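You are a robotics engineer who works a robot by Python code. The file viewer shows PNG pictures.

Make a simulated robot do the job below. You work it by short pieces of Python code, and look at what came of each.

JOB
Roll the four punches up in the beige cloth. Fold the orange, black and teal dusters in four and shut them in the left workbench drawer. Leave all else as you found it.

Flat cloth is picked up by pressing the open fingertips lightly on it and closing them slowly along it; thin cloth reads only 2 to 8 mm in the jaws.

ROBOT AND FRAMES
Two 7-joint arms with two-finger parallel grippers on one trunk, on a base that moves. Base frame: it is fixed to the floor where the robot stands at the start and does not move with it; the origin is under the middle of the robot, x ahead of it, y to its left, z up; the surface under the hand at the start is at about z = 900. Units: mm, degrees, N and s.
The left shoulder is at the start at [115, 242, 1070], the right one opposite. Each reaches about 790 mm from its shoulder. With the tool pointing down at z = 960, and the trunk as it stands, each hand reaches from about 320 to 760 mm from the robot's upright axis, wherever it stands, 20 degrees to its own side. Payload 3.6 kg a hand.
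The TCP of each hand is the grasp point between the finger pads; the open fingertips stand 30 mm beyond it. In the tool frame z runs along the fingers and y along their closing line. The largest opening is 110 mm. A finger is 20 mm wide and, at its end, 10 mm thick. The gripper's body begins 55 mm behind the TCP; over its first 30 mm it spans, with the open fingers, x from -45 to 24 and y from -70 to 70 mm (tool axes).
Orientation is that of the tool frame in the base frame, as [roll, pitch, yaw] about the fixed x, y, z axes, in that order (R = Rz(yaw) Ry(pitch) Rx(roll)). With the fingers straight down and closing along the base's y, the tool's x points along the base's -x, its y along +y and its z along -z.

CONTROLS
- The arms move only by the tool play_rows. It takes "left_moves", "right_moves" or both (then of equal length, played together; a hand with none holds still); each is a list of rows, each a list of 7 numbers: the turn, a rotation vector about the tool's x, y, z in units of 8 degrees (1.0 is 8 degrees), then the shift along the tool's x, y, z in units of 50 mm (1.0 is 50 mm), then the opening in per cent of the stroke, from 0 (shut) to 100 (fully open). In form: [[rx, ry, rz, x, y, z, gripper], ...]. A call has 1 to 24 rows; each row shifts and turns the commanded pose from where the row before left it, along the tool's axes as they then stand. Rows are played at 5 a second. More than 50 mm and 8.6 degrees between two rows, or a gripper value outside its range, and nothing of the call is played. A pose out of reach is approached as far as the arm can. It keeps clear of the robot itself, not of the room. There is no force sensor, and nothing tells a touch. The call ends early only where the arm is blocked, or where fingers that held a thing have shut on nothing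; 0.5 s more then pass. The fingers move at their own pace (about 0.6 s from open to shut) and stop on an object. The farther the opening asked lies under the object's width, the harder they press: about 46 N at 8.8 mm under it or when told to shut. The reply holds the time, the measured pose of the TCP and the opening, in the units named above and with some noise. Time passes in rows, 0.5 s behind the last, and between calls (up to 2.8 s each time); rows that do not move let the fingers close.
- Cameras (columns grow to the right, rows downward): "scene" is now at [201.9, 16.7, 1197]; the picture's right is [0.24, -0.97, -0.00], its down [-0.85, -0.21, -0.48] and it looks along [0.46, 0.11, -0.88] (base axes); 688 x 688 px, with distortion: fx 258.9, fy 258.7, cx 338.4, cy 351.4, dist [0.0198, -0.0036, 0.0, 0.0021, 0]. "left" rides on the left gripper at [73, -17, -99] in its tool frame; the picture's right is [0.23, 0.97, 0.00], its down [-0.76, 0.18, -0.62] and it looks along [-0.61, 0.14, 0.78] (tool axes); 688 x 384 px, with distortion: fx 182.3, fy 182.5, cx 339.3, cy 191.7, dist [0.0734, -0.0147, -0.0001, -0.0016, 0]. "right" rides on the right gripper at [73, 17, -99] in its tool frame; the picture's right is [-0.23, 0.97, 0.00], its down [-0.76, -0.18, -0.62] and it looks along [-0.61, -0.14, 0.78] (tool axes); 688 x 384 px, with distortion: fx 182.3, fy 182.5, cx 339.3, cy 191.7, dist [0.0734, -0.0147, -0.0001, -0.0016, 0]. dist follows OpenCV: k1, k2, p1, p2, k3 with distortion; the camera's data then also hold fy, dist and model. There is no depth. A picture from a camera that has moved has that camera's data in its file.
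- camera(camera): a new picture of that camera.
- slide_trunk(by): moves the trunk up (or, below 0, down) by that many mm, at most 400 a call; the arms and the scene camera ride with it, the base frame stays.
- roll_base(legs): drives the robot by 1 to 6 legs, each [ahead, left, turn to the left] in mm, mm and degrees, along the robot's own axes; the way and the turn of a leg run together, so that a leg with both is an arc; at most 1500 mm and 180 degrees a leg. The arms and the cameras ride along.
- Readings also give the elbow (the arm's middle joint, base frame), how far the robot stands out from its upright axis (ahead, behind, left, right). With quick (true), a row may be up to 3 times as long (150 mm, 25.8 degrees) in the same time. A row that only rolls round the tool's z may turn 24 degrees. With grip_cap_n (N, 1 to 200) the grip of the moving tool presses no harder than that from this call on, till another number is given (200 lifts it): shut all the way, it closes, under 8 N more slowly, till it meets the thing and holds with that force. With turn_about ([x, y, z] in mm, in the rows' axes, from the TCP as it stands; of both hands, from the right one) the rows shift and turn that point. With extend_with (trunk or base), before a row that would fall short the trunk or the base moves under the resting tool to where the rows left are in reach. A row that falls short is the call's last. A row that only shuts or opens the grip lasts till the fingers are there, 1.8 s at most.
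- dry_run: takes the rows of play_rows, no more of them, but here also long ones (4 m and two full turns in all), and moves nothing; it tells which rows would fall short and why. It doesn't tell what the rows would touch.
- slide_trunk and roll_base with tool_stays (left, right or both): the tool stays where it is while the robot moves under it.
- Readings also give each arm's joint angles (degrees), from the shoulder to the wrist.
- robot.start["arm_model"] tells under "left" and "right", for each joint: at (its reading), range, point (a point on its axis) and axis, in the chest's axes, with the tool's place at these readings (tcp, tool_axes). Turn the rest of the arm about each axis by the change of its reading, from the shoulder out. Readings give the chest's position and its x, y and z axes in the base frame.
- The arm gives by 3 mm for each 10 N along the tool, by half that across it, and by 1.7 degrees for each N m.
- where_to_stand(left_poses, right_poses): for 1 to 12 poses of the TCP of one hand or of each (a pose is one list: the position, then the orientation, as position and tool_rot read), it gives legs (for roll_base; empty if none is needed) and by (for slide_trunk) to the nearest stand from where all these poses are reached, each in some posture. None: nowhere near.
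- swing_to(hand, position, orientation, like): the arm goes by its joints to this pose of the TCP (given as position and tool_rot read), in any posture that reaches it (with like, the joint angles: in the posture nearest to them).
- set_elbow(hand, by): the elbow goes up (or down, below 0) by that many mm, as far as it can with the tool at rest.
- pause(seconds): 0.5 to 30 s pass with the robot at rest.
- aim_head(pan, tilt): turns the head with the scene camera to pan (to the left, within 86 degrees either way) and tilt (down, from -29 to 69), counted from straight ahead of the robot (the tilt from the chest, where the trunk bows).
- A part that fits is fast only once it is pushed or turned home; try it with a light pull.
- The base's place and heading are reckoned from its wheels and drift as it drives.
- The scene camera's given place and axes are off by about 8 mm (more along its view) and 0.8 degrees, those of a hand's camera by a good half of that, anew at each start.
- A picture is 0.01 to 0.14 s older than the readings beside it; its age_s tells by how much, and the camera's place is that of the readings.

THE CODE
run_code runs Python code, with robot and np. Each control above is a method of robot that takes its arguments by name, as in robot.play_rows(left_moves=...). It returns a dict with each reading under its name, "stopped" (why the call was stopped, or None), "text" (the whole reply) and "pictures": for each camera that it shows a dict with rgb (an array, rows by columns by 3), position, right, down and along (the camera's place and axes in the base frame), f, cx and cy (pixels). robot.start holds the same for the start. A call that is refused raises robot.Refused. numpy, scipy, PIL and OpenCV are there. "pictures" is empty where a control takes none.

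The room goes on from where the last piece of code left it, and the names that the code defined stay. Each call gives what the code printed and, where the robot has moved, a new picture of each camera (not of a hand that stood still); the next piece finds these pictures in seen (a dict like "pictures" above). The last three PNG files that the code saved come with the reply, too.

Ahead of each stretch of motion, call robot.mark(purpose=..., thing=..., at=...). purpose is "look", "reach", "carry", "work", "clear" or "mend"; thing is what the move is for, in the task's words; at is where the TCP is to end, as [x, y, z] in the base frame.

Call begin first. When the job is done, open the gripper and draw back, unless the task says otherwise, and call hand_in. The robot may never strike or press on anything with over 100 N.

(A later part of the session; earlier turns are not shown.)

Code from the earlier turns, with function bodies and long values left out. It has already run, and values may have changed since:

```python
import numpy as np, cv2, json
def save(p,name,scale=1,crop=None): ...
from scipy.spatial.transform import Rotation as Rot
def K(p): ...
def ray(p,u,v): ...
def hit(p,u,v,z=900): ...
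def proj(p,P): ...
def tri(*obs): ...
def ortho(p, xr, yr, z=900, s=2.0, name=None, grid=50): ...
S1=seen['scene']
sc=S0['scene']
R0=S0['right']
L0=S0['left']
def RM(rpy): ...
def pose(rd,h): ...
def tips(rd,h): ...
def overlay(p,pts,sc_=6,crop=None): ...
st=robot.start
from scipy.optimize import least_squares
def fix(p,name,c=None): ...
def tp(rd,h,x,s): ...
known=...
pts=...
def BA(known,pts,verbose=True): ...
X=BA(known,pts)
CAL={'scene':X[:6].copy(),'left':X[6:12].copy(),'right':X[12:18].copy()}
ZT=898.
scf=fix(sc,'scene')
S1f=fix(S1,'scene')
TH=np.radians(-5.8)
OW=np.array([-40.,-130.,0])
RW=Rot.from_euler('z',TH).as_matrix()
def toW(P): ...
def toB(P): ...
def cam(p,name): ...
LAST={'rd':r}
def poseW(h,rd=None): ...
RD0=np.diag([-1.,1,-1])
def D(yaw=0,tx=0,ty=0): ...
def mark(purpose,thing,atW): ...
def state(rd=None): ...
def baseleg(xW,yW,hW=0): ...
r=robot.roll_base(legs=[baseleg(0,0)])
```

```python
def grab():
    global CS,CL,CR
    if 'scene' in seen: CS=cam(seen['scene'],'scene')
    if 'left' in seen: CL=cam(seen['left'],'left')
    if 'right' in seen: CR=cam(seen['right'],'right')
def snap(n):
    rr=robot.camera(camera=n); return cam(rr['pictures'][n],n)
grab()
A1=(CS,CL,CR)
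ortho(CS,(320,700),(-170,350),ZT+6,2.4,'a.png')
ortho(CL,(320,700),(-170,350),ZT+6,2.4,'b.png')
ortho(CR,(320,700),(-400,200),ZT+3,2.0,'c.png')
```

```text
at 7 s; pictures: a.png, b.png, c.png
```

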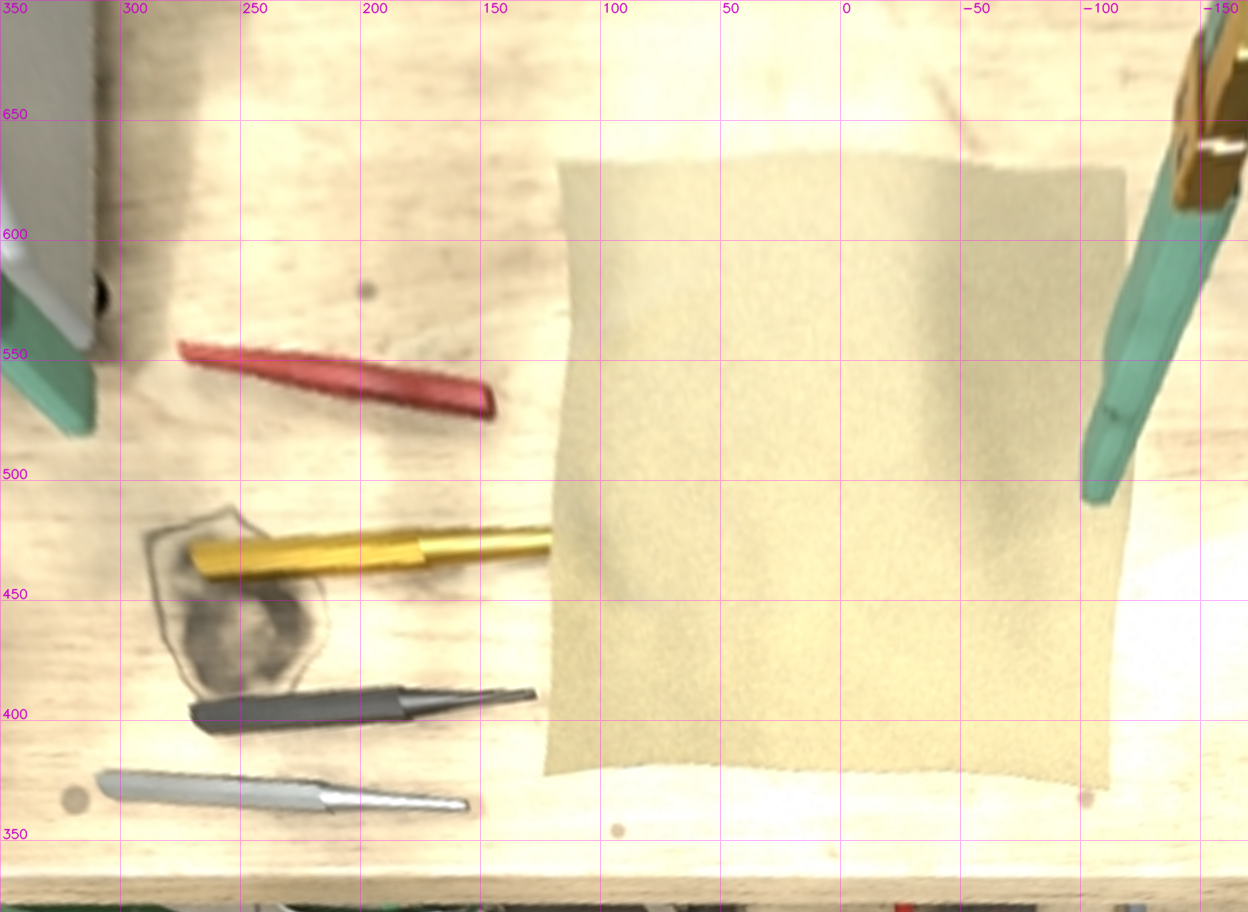

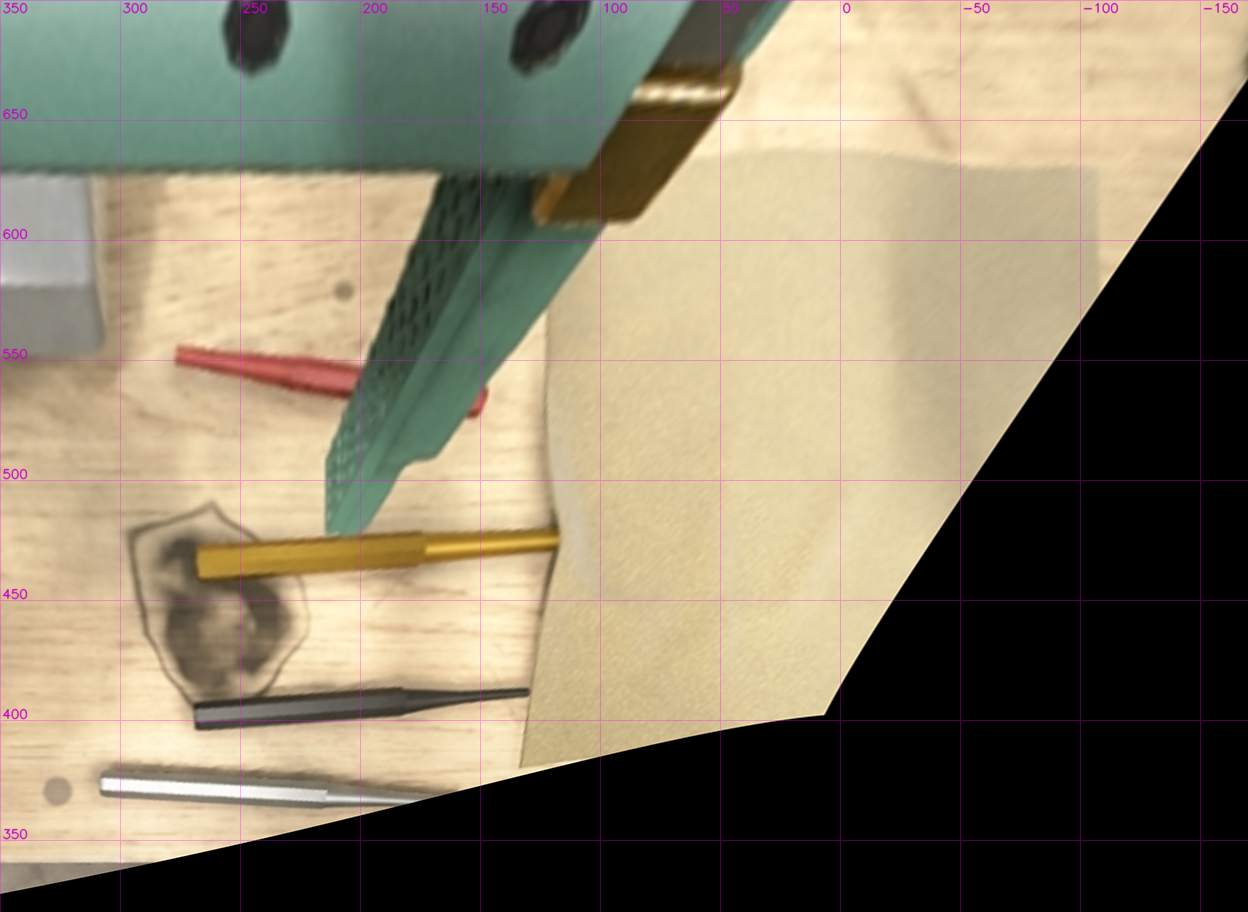

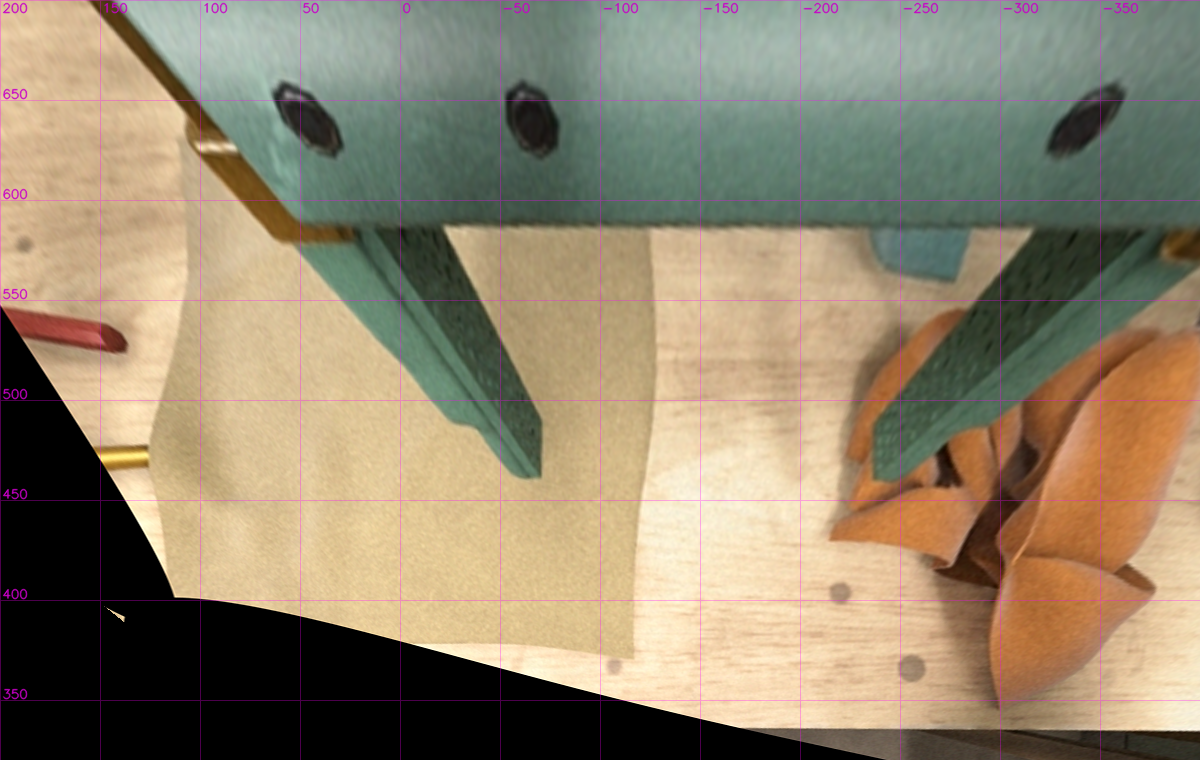

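```python
from scipy.spatial.transform import Slerp
CMD={}
def sync(h=None):
    for k in([h] if h else['left','right']):
        p,R=poseW(k); w=CMD[k][2] if k in CMD else LAST['rd'][k+'_gripper_width']; CMD[k]=(p,R,w)
sync()
def W(p=None,R=None,w=None,v=45,stop=False,n=None,a=8.0): return dict(p=p,R=R,w=w,v=v,stop=stop,n=n,a=a)
def plan(L=None,R=None,smooth=1.6):
    hs={h:x for h,x in(('left',L),('right',R)) if x}
    N=len(next(iter(hs.values()))); assert all(len(x)==N for x in hs.values())
    key={h:[CMD[h]] for h in hs}; T=[]; stops=[]
    for i in range(N):
        t=0.01; s=(i==N-1)
        for h,x in hs.items():
            k=x[i] or W(); p0,R0_,w0=key[h][-1]
            p=p0 if k['p'] is None else np.array(k['p'],float); Rm=R0_ if k['R'] is None else k['R']; w=w0 if k['w'] is None else k['w']
            key[h].append((p,Rm,w)); ang=np.degrees(Rot.from_matrix(R0_.T@Rm).magnitude())
            t=max(t,np.linalg.norm(p-p0)/k['v'],ang/k['a'],k['n'] or 0, 1 if abs(w-w0)>.5 else 0); s=s or k['stop']
        T.append(t); stops.append(s)
    out={h:[] for h in hs}; i0=0
    for i in range(N):
        if not stops[i]: continue
        tt=np.concatenate([[0],np.cumsum(T[i0:i+1])]); n=max(1,int(np.ceil(tt[-1]-0.05))); tt=tt*n/tt[-1]; tt[-1]=n
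        for h in hs:
            ks=key[h][i0:i+2]; P=np.array([k[0] for k in ks]); ws=np.array([k[2] for k in ks]); sl=Slerp(tt,Rot.from_matrix(np.array([k[1] for k in ks])))
            for j in range(1,n+1):
                hw=min(smooth/2,n-j,j); ts=np.clip(j+np.linspace(-hw,hw,7),0,n)
                p=np.array([np.interp(ts,tt,P[:,c]).mean() for c in range(3)])
                out[h].append((p,sl(j).as_matrix(),float(np.interp(j,tt,ws))))
        i0=i+1
    return out
def torows(h,seq,start=None):
    p0,R0_,_=start or CMD[h]; rows=[]
    for p,Rm,w in seq:
        rv=np.degrees(Rot.from_matrix(R0_.T@Rm).as_rotvec())/8; sh=R0_.T@(p-p0)/50
        rows.append([round(float(x),5) for x in(*rv,*sh,np.clip(w/1.1,0,100))]); p0,R0_=p,Rm
    return rows
def run(out,**kw):
    n=len(next(iter(out.values()))); nch=int(np.ceil(n/24)); cuts=np.linspace(0,n,nch+1).round().astype(int)
    for a,b in zip(cuts[:-1],cuts[1:]):
        args={h+'_moves':torows(h,s[a:b]) for h,s in out.items()}
        rd=robot.play_rows(**args,**kw); LAST['rd']=rd
        for h,s in out.items(): CMD[h]=s[b-1]
        extra=[l for l in rd['text'].split('\n') if not any(l.startswith(k) for k in('t:','left_','right_','trunk tr','robot x','stands','chest','head pan','at '))]
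        if extra: print('NOTE',extra)
        if rd['stopped']:
            print('STOPPED',rd['stopped']); sync(); state(); raise RuntimeError('stopped')
    for h in out:
        p,Rm=poseW(h); print(h,p.round(1),'err',(p-CMD[h][0]).round(1),'rot err',round(np.degrees(Rot.from_matrix(Rm.T@CMD[h][1]).magnitude()),1),'w',rd[h+'_gripper_width'],'rows',n,'q',np.round(rd[h+'_joint angles']).astype(int).tolist())
    return rd
def go(L=None,R=None,smooth=1.6,**kw): return run(plan(L,R,smooth),**kw)
def dry(L=None,R=None):
    hs={h:x for h,x in(('left',L),('right',R)) if x}; args={}
    for h,x in hs.items():
        seq=[];c=CMD[h]
        for k in x:
            k=k or W(); c=(c[0] if k['p'] is None else np.array(k['p'],float),c[1] if k['R'] is None else k['R'],c[2] if k['w'] is None else k['w']); seq.append(c)
        args[h+'_moves']=torows(h,seq)
    rd=robot.dry_run(**args); print(rd['text'][:1500]); return rd
ZG=ZT+30
# yellow: head (466,268) tip (476,116); grip 62 mm from the head
yel=np.array([470,207.]); yaw_y=-90+np.degrees(np.arctan2(10,152))
dry(L=[W([*yel,ZG+50],D(yaw_y),40),W([*yel,ZG]),W([460,20,ZG+30],D(-90))])
mark('reach','yellow punch',[*yel,ZG+1])
go(L=[W([*yel,ZG+40],D(yaw_y),40)])
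```

```text
every row is in reach
NOTE ["left joints allow a turn about the tool's z of: [220.0, -190.0]"]
left [468.9 207.9 967.9] err [-1.1  0.9 -0.1] rot err 0.3 w 40.0 rows 11 q [126, 51, -97, 118, 142, -112, 17]
at 10 s; pictures: scene, left
```

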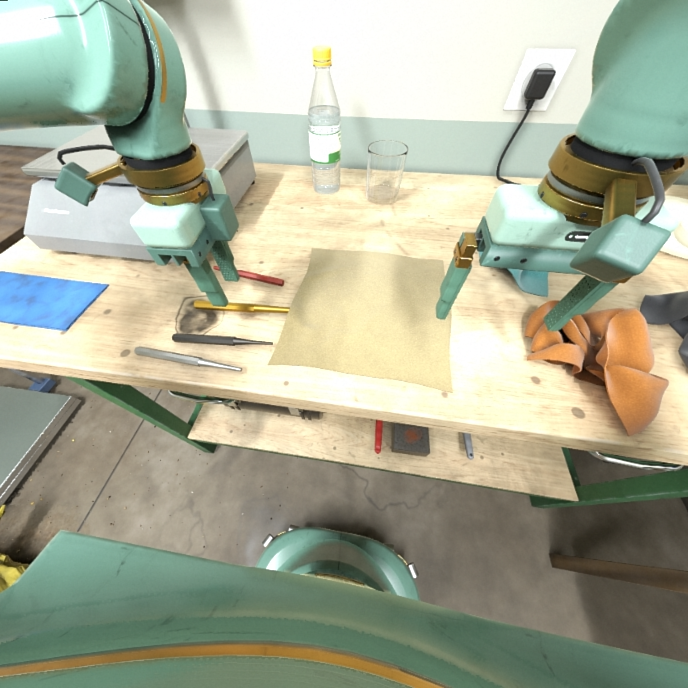

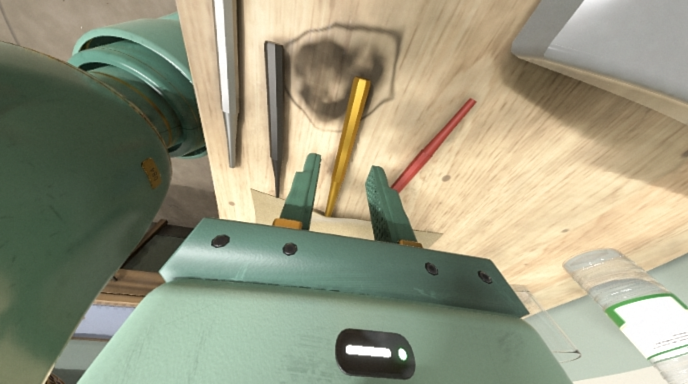

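```python
grab()
ortho(CL,(340,600),(90,340),ZT+6,4,'a.png',grid=20)
CLa=CL
print(tri((A1[1],317.5,198.5),(CL,474,100)), 'red tip')
print(tri((A1[1],319.5,145),(CL,364,79)), 'yellow head')
print(tri((A1[1],164,5.5),(CL,251,188)), 'cloth corner')
```

```text
(array([556.8, 277.1, 897.8]), [0.6, 0.6]) red tip
(array([466.3, 267.6, 902.1]), [0.3, 0.3]) yellow head
(array([380.5, 129. , 896.4]), [0.0, 0.0]) cloth corner
at 10 s; pictures: a.png
```

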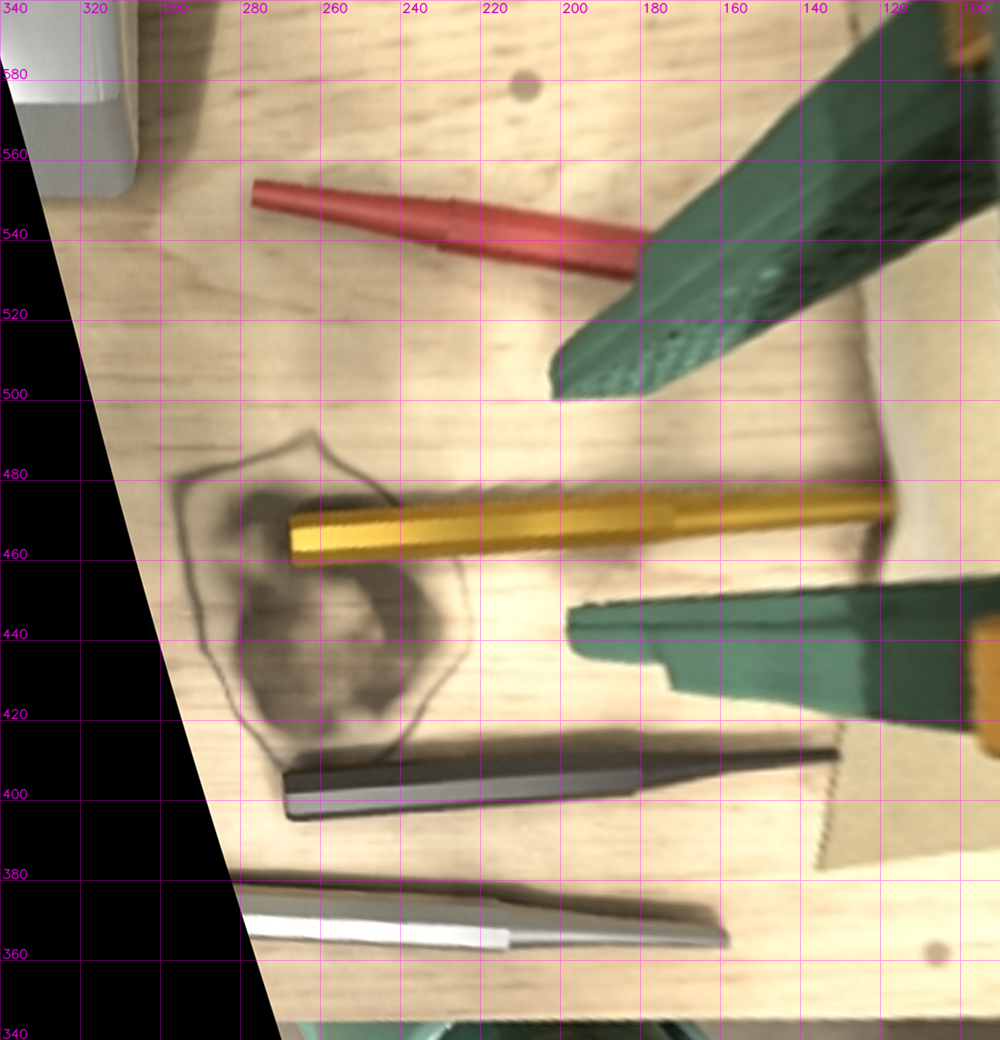

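```python
_old=run
def run(out,**kw):
    n=len(next(iter(out.values()))); nch=int(np.ceil(n/24)); cuts=np.linspace(0,n,nch+1).round().astype(int)
    for a,b in zip(cuts[:-1],cuts[1:]):
        args={h+'_moves':torows(h,s[a:b]) for h,s in out.items()}
        rd=robot.play_rows(**args,**kw); LAST['rd']=rd
        for h,s in out.items(): CMD[h]=s[b-1]
        extra=[l for l in rd['text'].split('\n') if 'allow a turn' not in l and not any(l.startswith(k) for k in('t:','left_','right_','trunk tr','robot x','stands','chest','head pan','at '))]
        if extra: print('NOTE',extra)
        if rd['stopped']:
            print('STOPPED',rd['stopped']); sync(); state(); raise RuntimeError('stopped')
    for h in out:
        p,Rm=poseW(h); print(h,p.round(1),'err',(p-CMD[h][0]).round(1),'rot',round(np.degrees(Rot.from_matrix(Rm.T@CMD[h][1]).magnitude()),1),'w',rd[h+'_gripper_width'],'rows',n,'q',np.round(rd[h+'_joint angles']).astype(int).tolist())
    return rd
go(L=[W([470,207,938],w=32,v=25),W([470,207,926],v=8)])
go(L=[W(w=0)],grip_cap_n=25)
```

```text
left [468.5 207.  928.5] err [-1.5  0.   2.5] rot 0.1 w 31.9 rows 3 q [120, 51, -97, 119, 134, -108, 16]
left [468.6 206.9 928.5] err [-1.4 -0.1  2.5] rot 0.2 w 13.3 rows 1 q [120, 51, -97, 119, 134, -108, 16]
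at 12 s; pictures: scene, left
```

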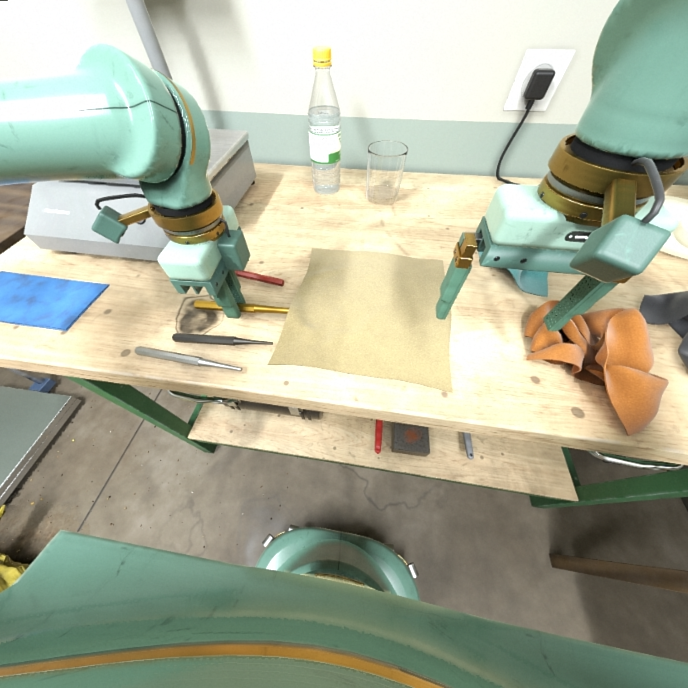

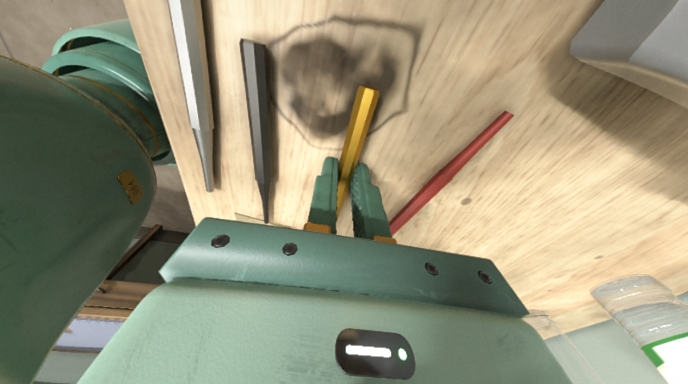

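```python
ZT=898.5; ZG=ZT+30
mark('carry','yellow punch',[461,20,934])
go(L=[W([468.5,230,932],v=15),W([467,228,970],v=30),W([461,30,970],D(-90)),W([461,20,950],v=20)])
```

```text
left [459.   19.7 950.2] err [-2.  -0.3  0.2] rot 0.1 w 13.3 rows 9 q [123, 18, -96, 105, 138, -103, 28]
at 15 s; pictures: scene, left
```

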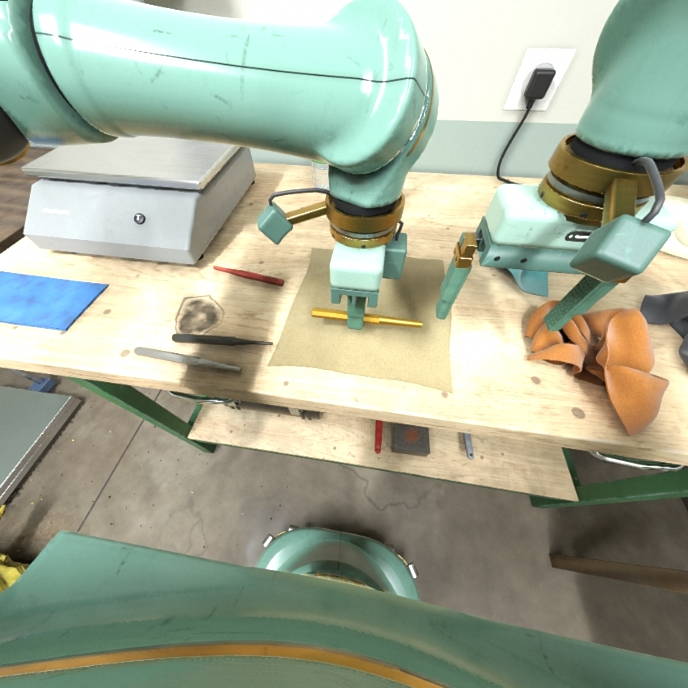

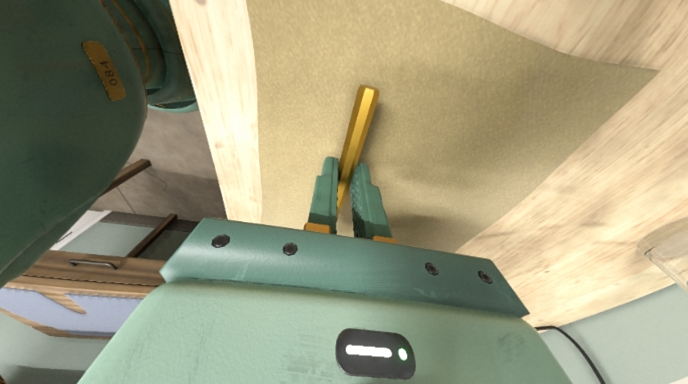

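```python
grab()
ortho(CS,(340,660),(-150,180),ZT+28,3,'a.png',grid=20)
ortho(CS,(340,660),(-150,180),ZT+2,3,'b.png',grid=20)
```

```text
at 15 s; pictures: a.png, b.png
```

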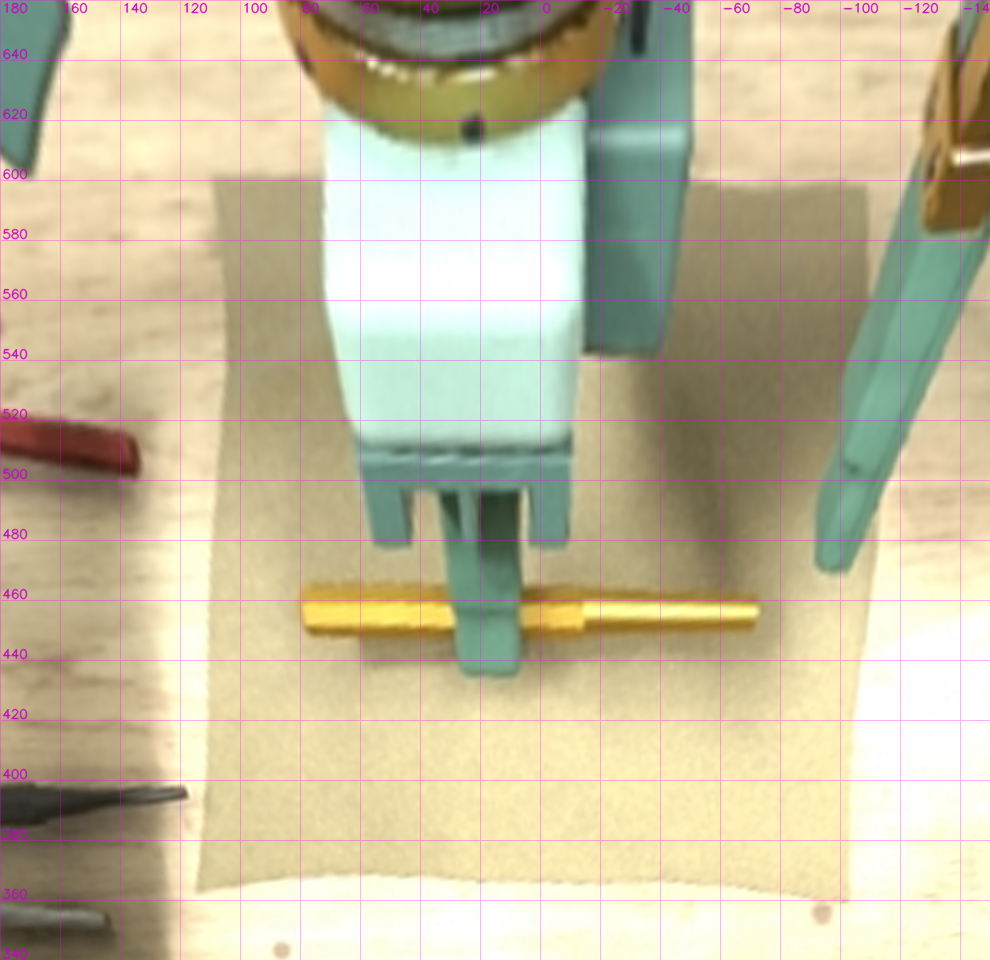

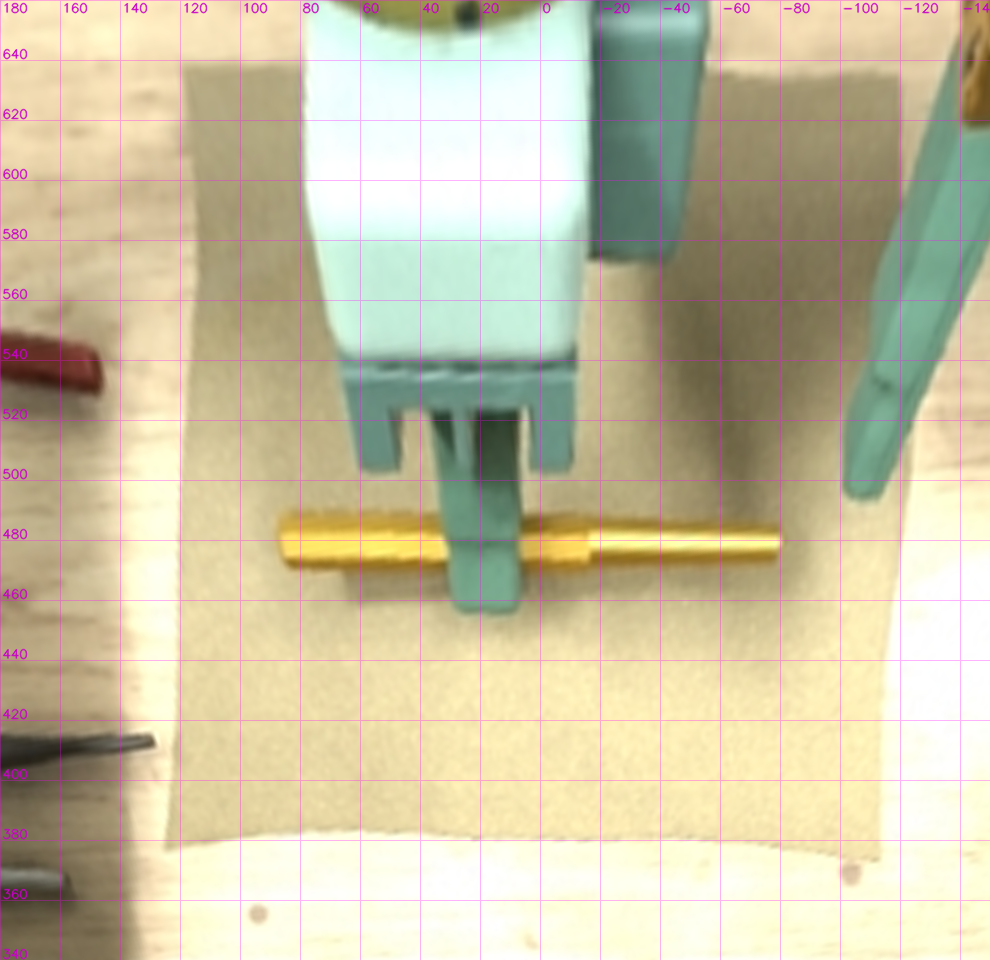

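```python
sync('left')
go(L=[W([460,20,932],v=10,stop=True),W(w=20)])
blk=[405.5,211]
mark('reach','black punch',[*blk,ZG+1])
go(L=[W([460,22,965],v=25),W([410,195,968],D(-86.3),30),W([*blk,950],v=25),W([*blk,ZG+1],v=12)])
```

```text
left [460.7  20.6 931.8] err [ 0.7  0.6 -0.2] rot 0.2 w 20.2 rows 3 q [121, 18, -97, 106, 135, -102, 28]
left [405.6 211.6 929.4] err [ 0.1  0.6 -0.1] rot 0.3 w 29.2 rows 8 q [124, 57, -99, 134, 135, -106, 24]
at 17 s; pictures: scene, left
```

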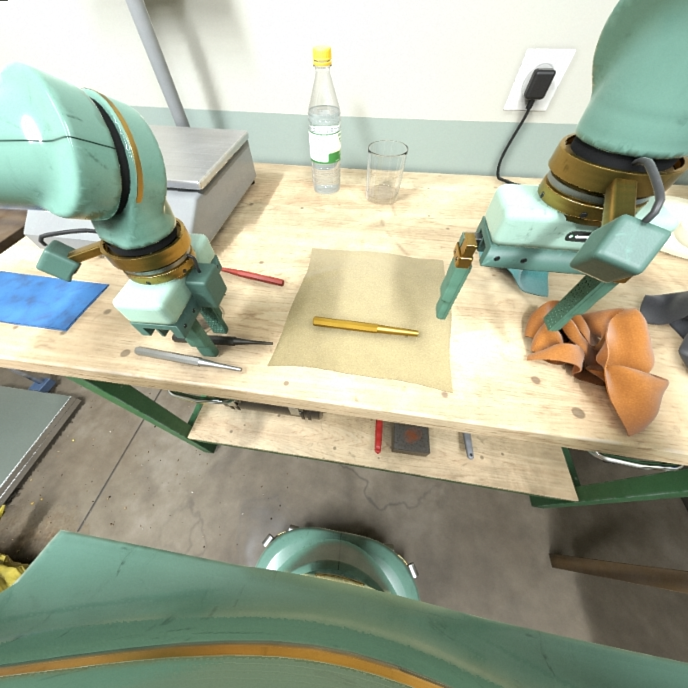

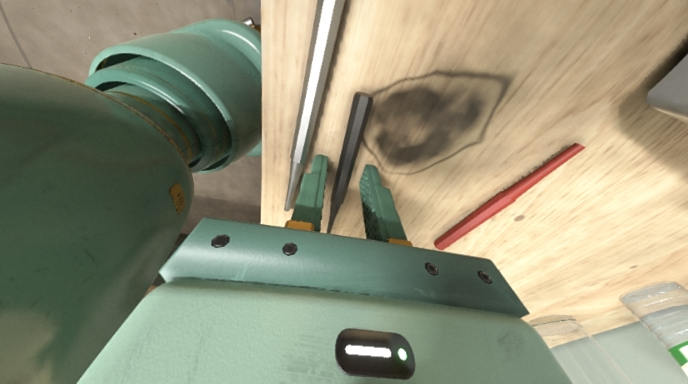

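```python
grab()
print('yellow',hit(CS,313,321,ZT+9).round(1),hit(CS,419,334,ZT+9).round(1))
go(L=[W(w=0)])
mark('carry','black punch',[486,16,932])
go(L=[W([408,208,968],v=25),W([485,22,968],D(-90)),W([486,16,950],v=20)])
```

```text
yellow [455.8  78.4 907.5] [453.9 -73.4 907.5]
left [406.2 211.4 929.3] err [ 0.7  0.4 -0.2] rot 0.2 w 12.2 rows 1 q [124, 57, -99, 133, 135, -106, 23]
left [486.2  16.5 950.3] err [0.2 0.5 0.3] rot 0.2 w 12.2 rows 7 q [122, 16, -96, 99, 138, -104, 24]
at 21 s; pictures: scene, left
```

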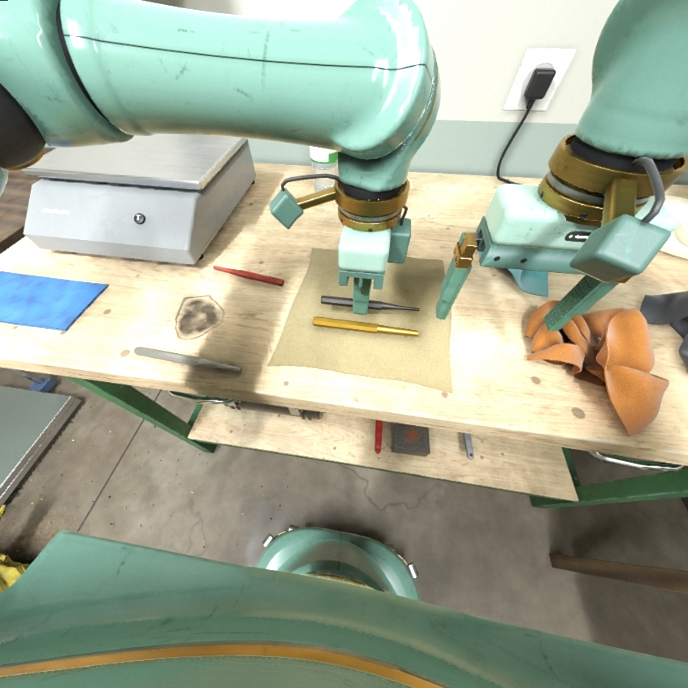

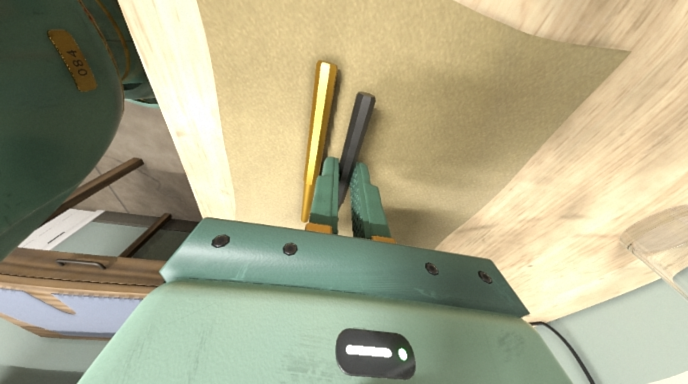

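```python
grab()
ortho(CL,(400,560),(-60,120),ZT+9,5,'a.png',grid=20)
```

```text
at 21 s; pictures: a.png
```

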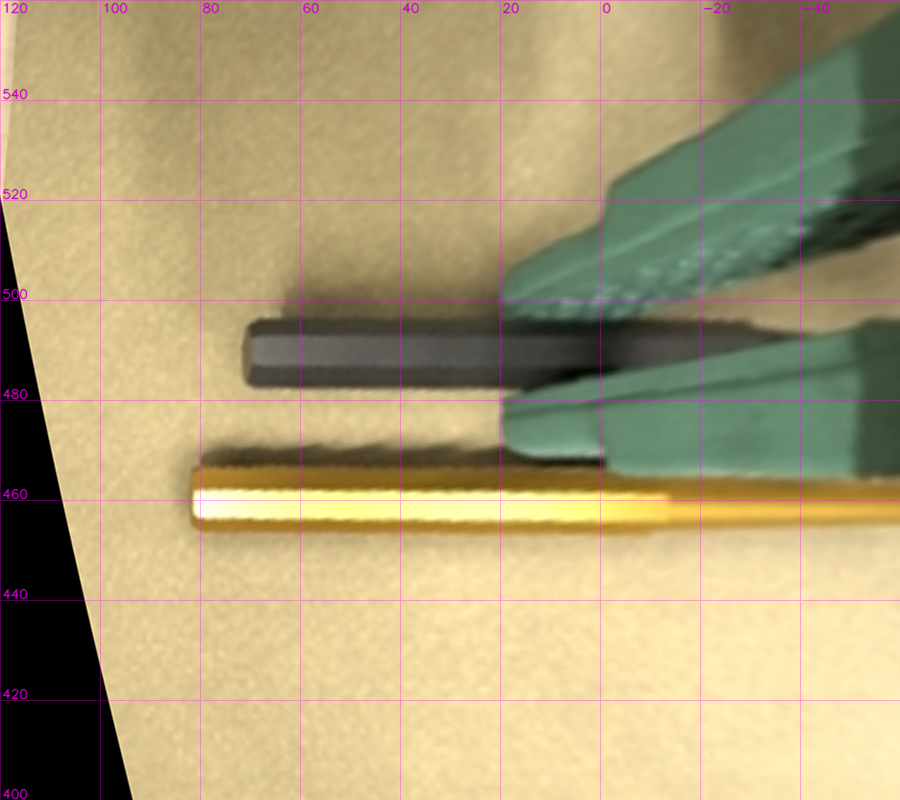

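```python
go(L=[W([485,16,932.5],v=10,stop=True),W(w=17.5)])
red=[542,198]
mark('reach','red punch',[*red,ZG+2])
go(L=[W([485,17,966],v=22),W([538,185,968],D(-98.3),32),W([*red,950],v=25),W([*red,ZG+2],v=12)])
```

```text
left [486.1  16.8 932.3] err [ 1.1  0.8 -0.2] rot 0.1 w 17.1 rows 3 q [120, 16, -97, 100, 135, -102, 24]
left [542.4 198.8 930.7] err [0.4 0.8 0.2] rot 0.3 w 32.9 rows 8 q [115, 43, -94, 101, 134, -112, -3]
at 24 s; pictures: scene, left
```

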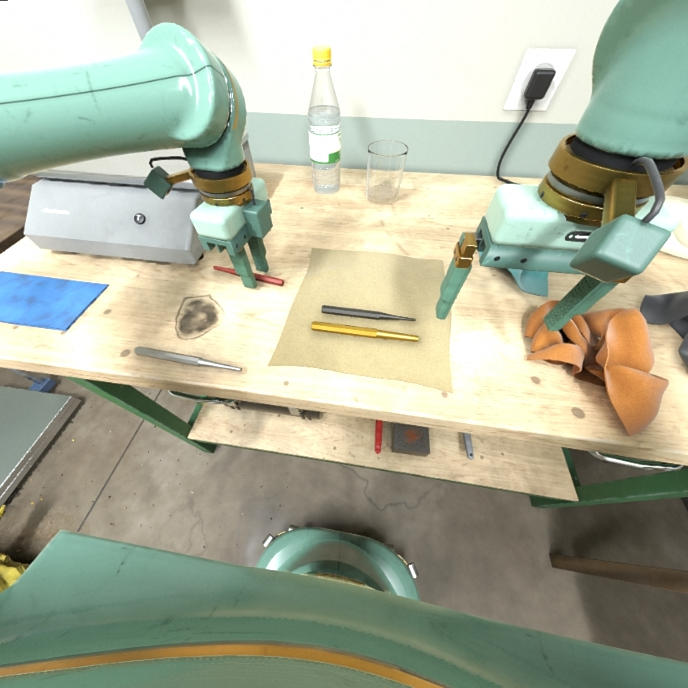

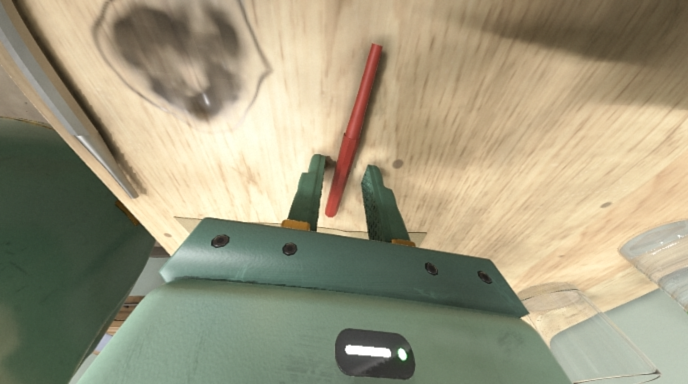

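```python
grab()
print('yellow',hit(CS,312,326,ZT+9).round(1),hit(CS,419,339,ZT+9).round(1))
print('black',hit(CS,321,310,ZT+9).round(1),hit(CS,415,320,ZT+9).round(1))
go(L=[W(w=0)])
mark('carry','red punch',[469,-6,943])
go(L=[W([540,194,972],v=25),W([470,2,972],D(-90)),W([469,-6,956],v=20)])
grab()
```

```text
yellow [446.3  77.9 907.5] [445.  -73.3 907.5]
black [478.7  70.8 907.5] [479.1 -68.4 907.5]
left [542.9 198.7 930.8] err [0.9 0.7 0.3] rot 0.2 w 11.4 rows 1 q [115, 43, -94, 101, 134, -112, -4]
left [469.5  -5.1 955.4] err [ 0.5  0.9 -0.6] rot 0.2 w 11.4 rows 8 q [124, 13, -97, 99, 139, -102, 27]
at 28 s; pictures: scene, left
```

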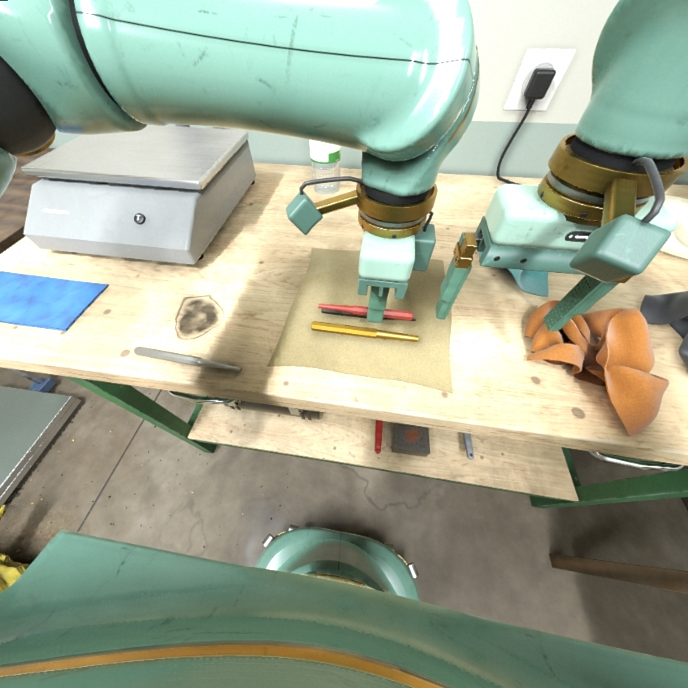

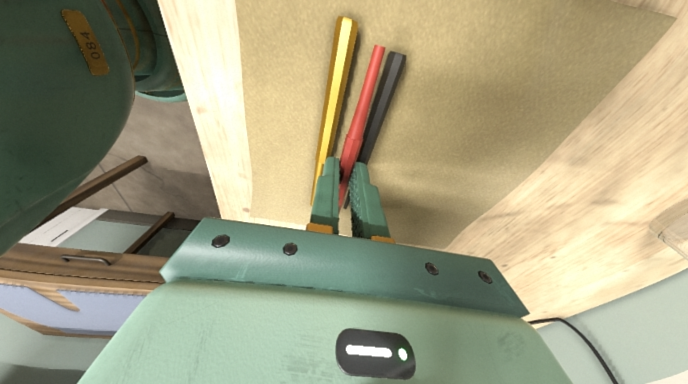

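```python
grab()
ortho(CL,(400,560),(-80,120),ZT+9,5,'a.png',grid=20)
```

```text
at 28 s; pictures: a.png
```

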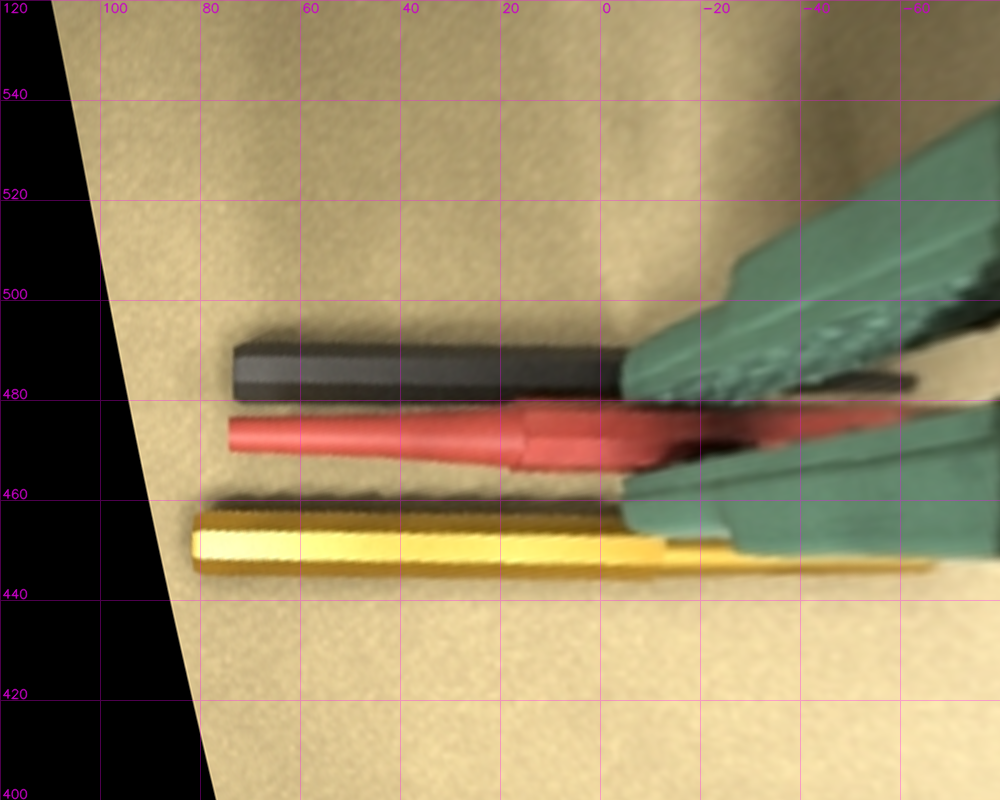

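```python
go(L=[W([472,-6,944],v=10,stop=True),W(w=17)])
gry=[371,246]
mark('reach','grey punch',[*gry,ZG+2])
go(L=[W([470,0,972],v=22),W([378,230,970],D(-93.3),32),W([*gry,950],v=25),W([*gry,ZG+2],v=12)])
```

```text
left [472.1  -5.3 943.8] err [ 0.1  0.7 -0.2] rot 0.2 w 17.4 rows 3 q [122, 13, -97, 99, 137, -102, 26]
left [371.6 246.9 929.9] err [ 0.6  0.9 -0.6] rot 0.2 w 31.3 rows 10 q [125, 67, -99, 141, 137, -109, 15]
at 31 s; pictures: scene, left
```

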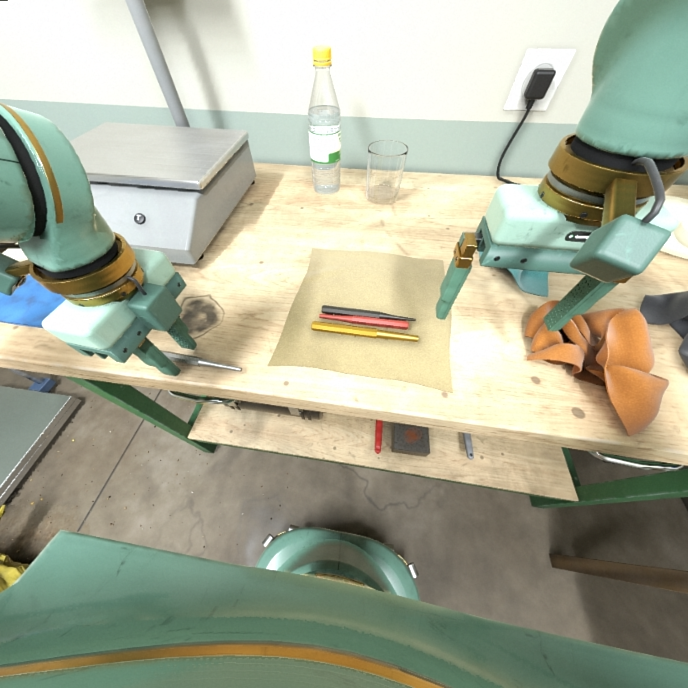

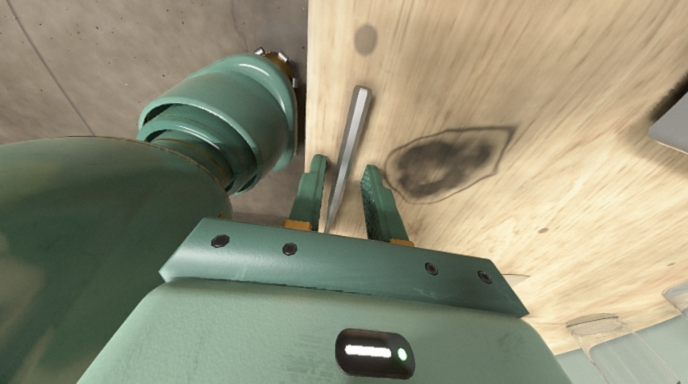

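```python
go(L=[W(w=0)])
mark('carry','grey punch',[463,19,945])
go(L=[W([376,243,972],v=25),W([461,27,972],D(-90)),W([463,19,957],v=20)])
```

```text
left [371.5 246.6 930.4] err [ 0.5  0.6 -0.1] rot 0.1 w 11.7 rows 1 q [125, 67, -99, 141, 137, -109, 15]
left [463.1  19.8 956.8] err [ 0.1  0.8 -0.2] rot 0.2 w 11.7 rows 8 q [124, 18, -97, 104, 139, -102, 27]
at 35 s; pictures: scene, left
```

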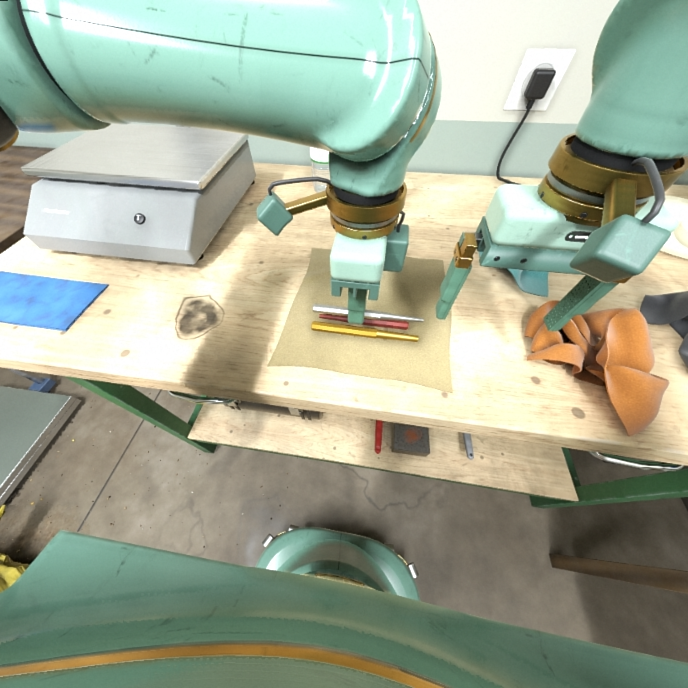

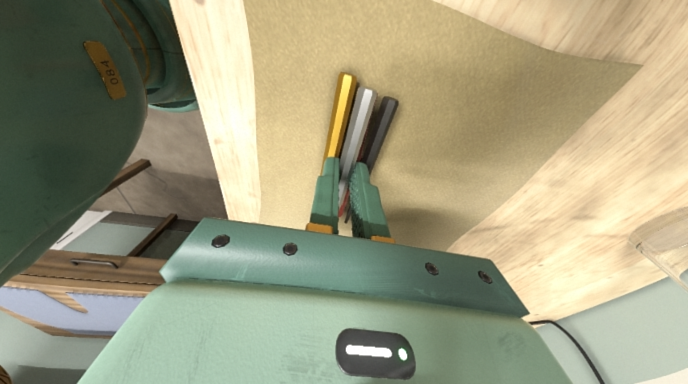

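```python
grab()
ortho(CL,(400,560),(-80,120),ZT+9,5,'a.png',grid=20)
```

```text
at 35 s; pictures: a.png
```

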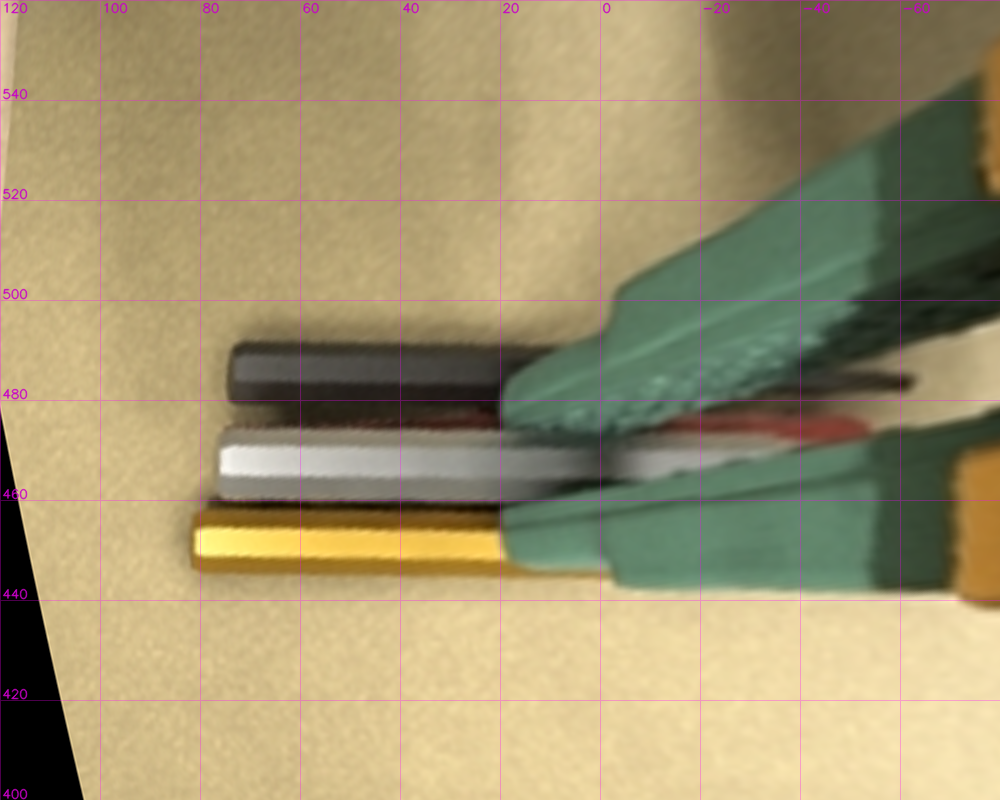

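```python
go(L=[W([462,19,945],v=10,stop=True),W(w=18)])
sync('right')
Lw=[W([460,22,975],v=20),W([435,70,985],w=28),W([410,80,975]),W([404,76,955])]
Rw=[W([438,-155,1000],D(-45),a=20),W([432,-160,1000],D(-130),80,a=22),W([415,-125,985],D(-215),50,a=22),W([400,-68,955],D(-270),28,a=18)]
rd=dry(L=Lw,R=Rw)
```

```text
left [462.4  19.9 944.5] err [ 0.4  0.9 -0.5] rot 0.2 w 17.7 rows 3 q [123, 18, -97, 105, 137, -101, 27]
every row is in reach
at 36 s; pictures: scene, left
```

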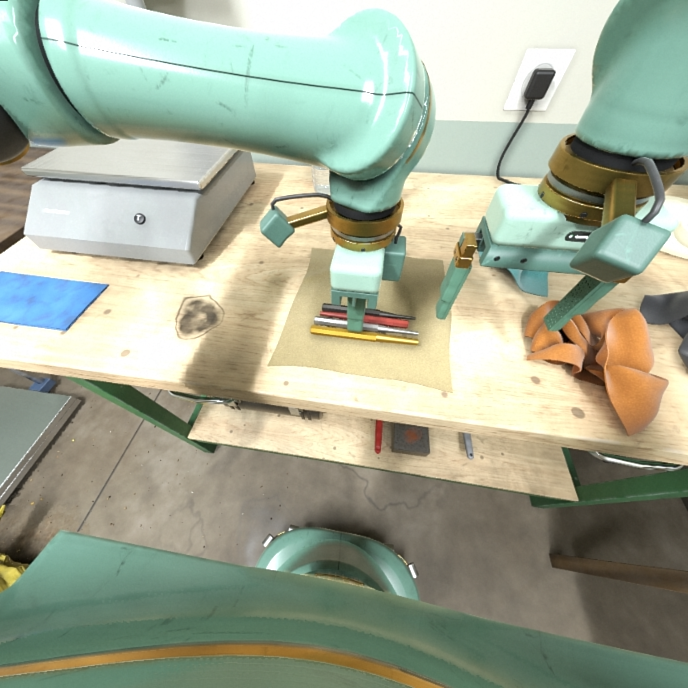

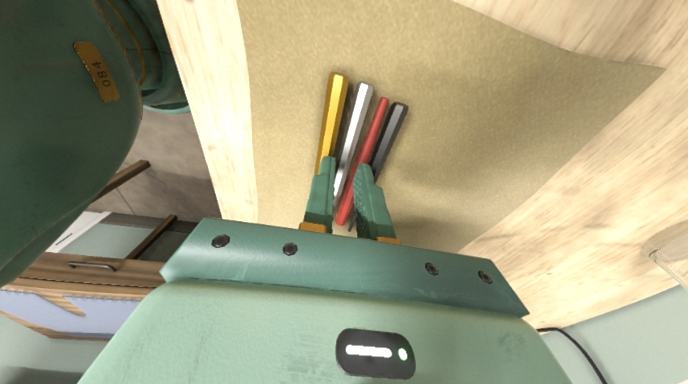

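```python
mark('reach','near edge of the beige cloth',[404,76,ZG])
go(L=Lw,R=Rw,quick=True)
state()
```

```text
left [403.8  77.3 955.3] err [-0.2  1.3  0.3] rot 0.2 w 28.3 rows 13 q [127, 29, -96, 124, 139, -100, 33]
right [399.6 -67.8 954.9] err [-0.4  0.2 -0.1] rot 0.3 w 27.8 rows 13 q [109, 25, -78, 122, -124, 124, 145]
left [403.8  77.3 955.3] yaw,tx,ty [-90.2   0.    0. ] w 28.3 q [127, 29, -96, 124, 139, -100, 33] elb [ 388.  365. 1170.]
right [399.6 -67.8 954.9] yaw,tx,ty [89.7 -0.1 -0.1] w 27.8 q [109, 25, -78, 122, -124, 124, 145] elb [ 410. -352. 1091.]
t 39.4 stopped None base [-38.2, -136.2, -6.3] chest [ 100.   -2. 1073.]
at 39 s; pictures: scene, right, left
```

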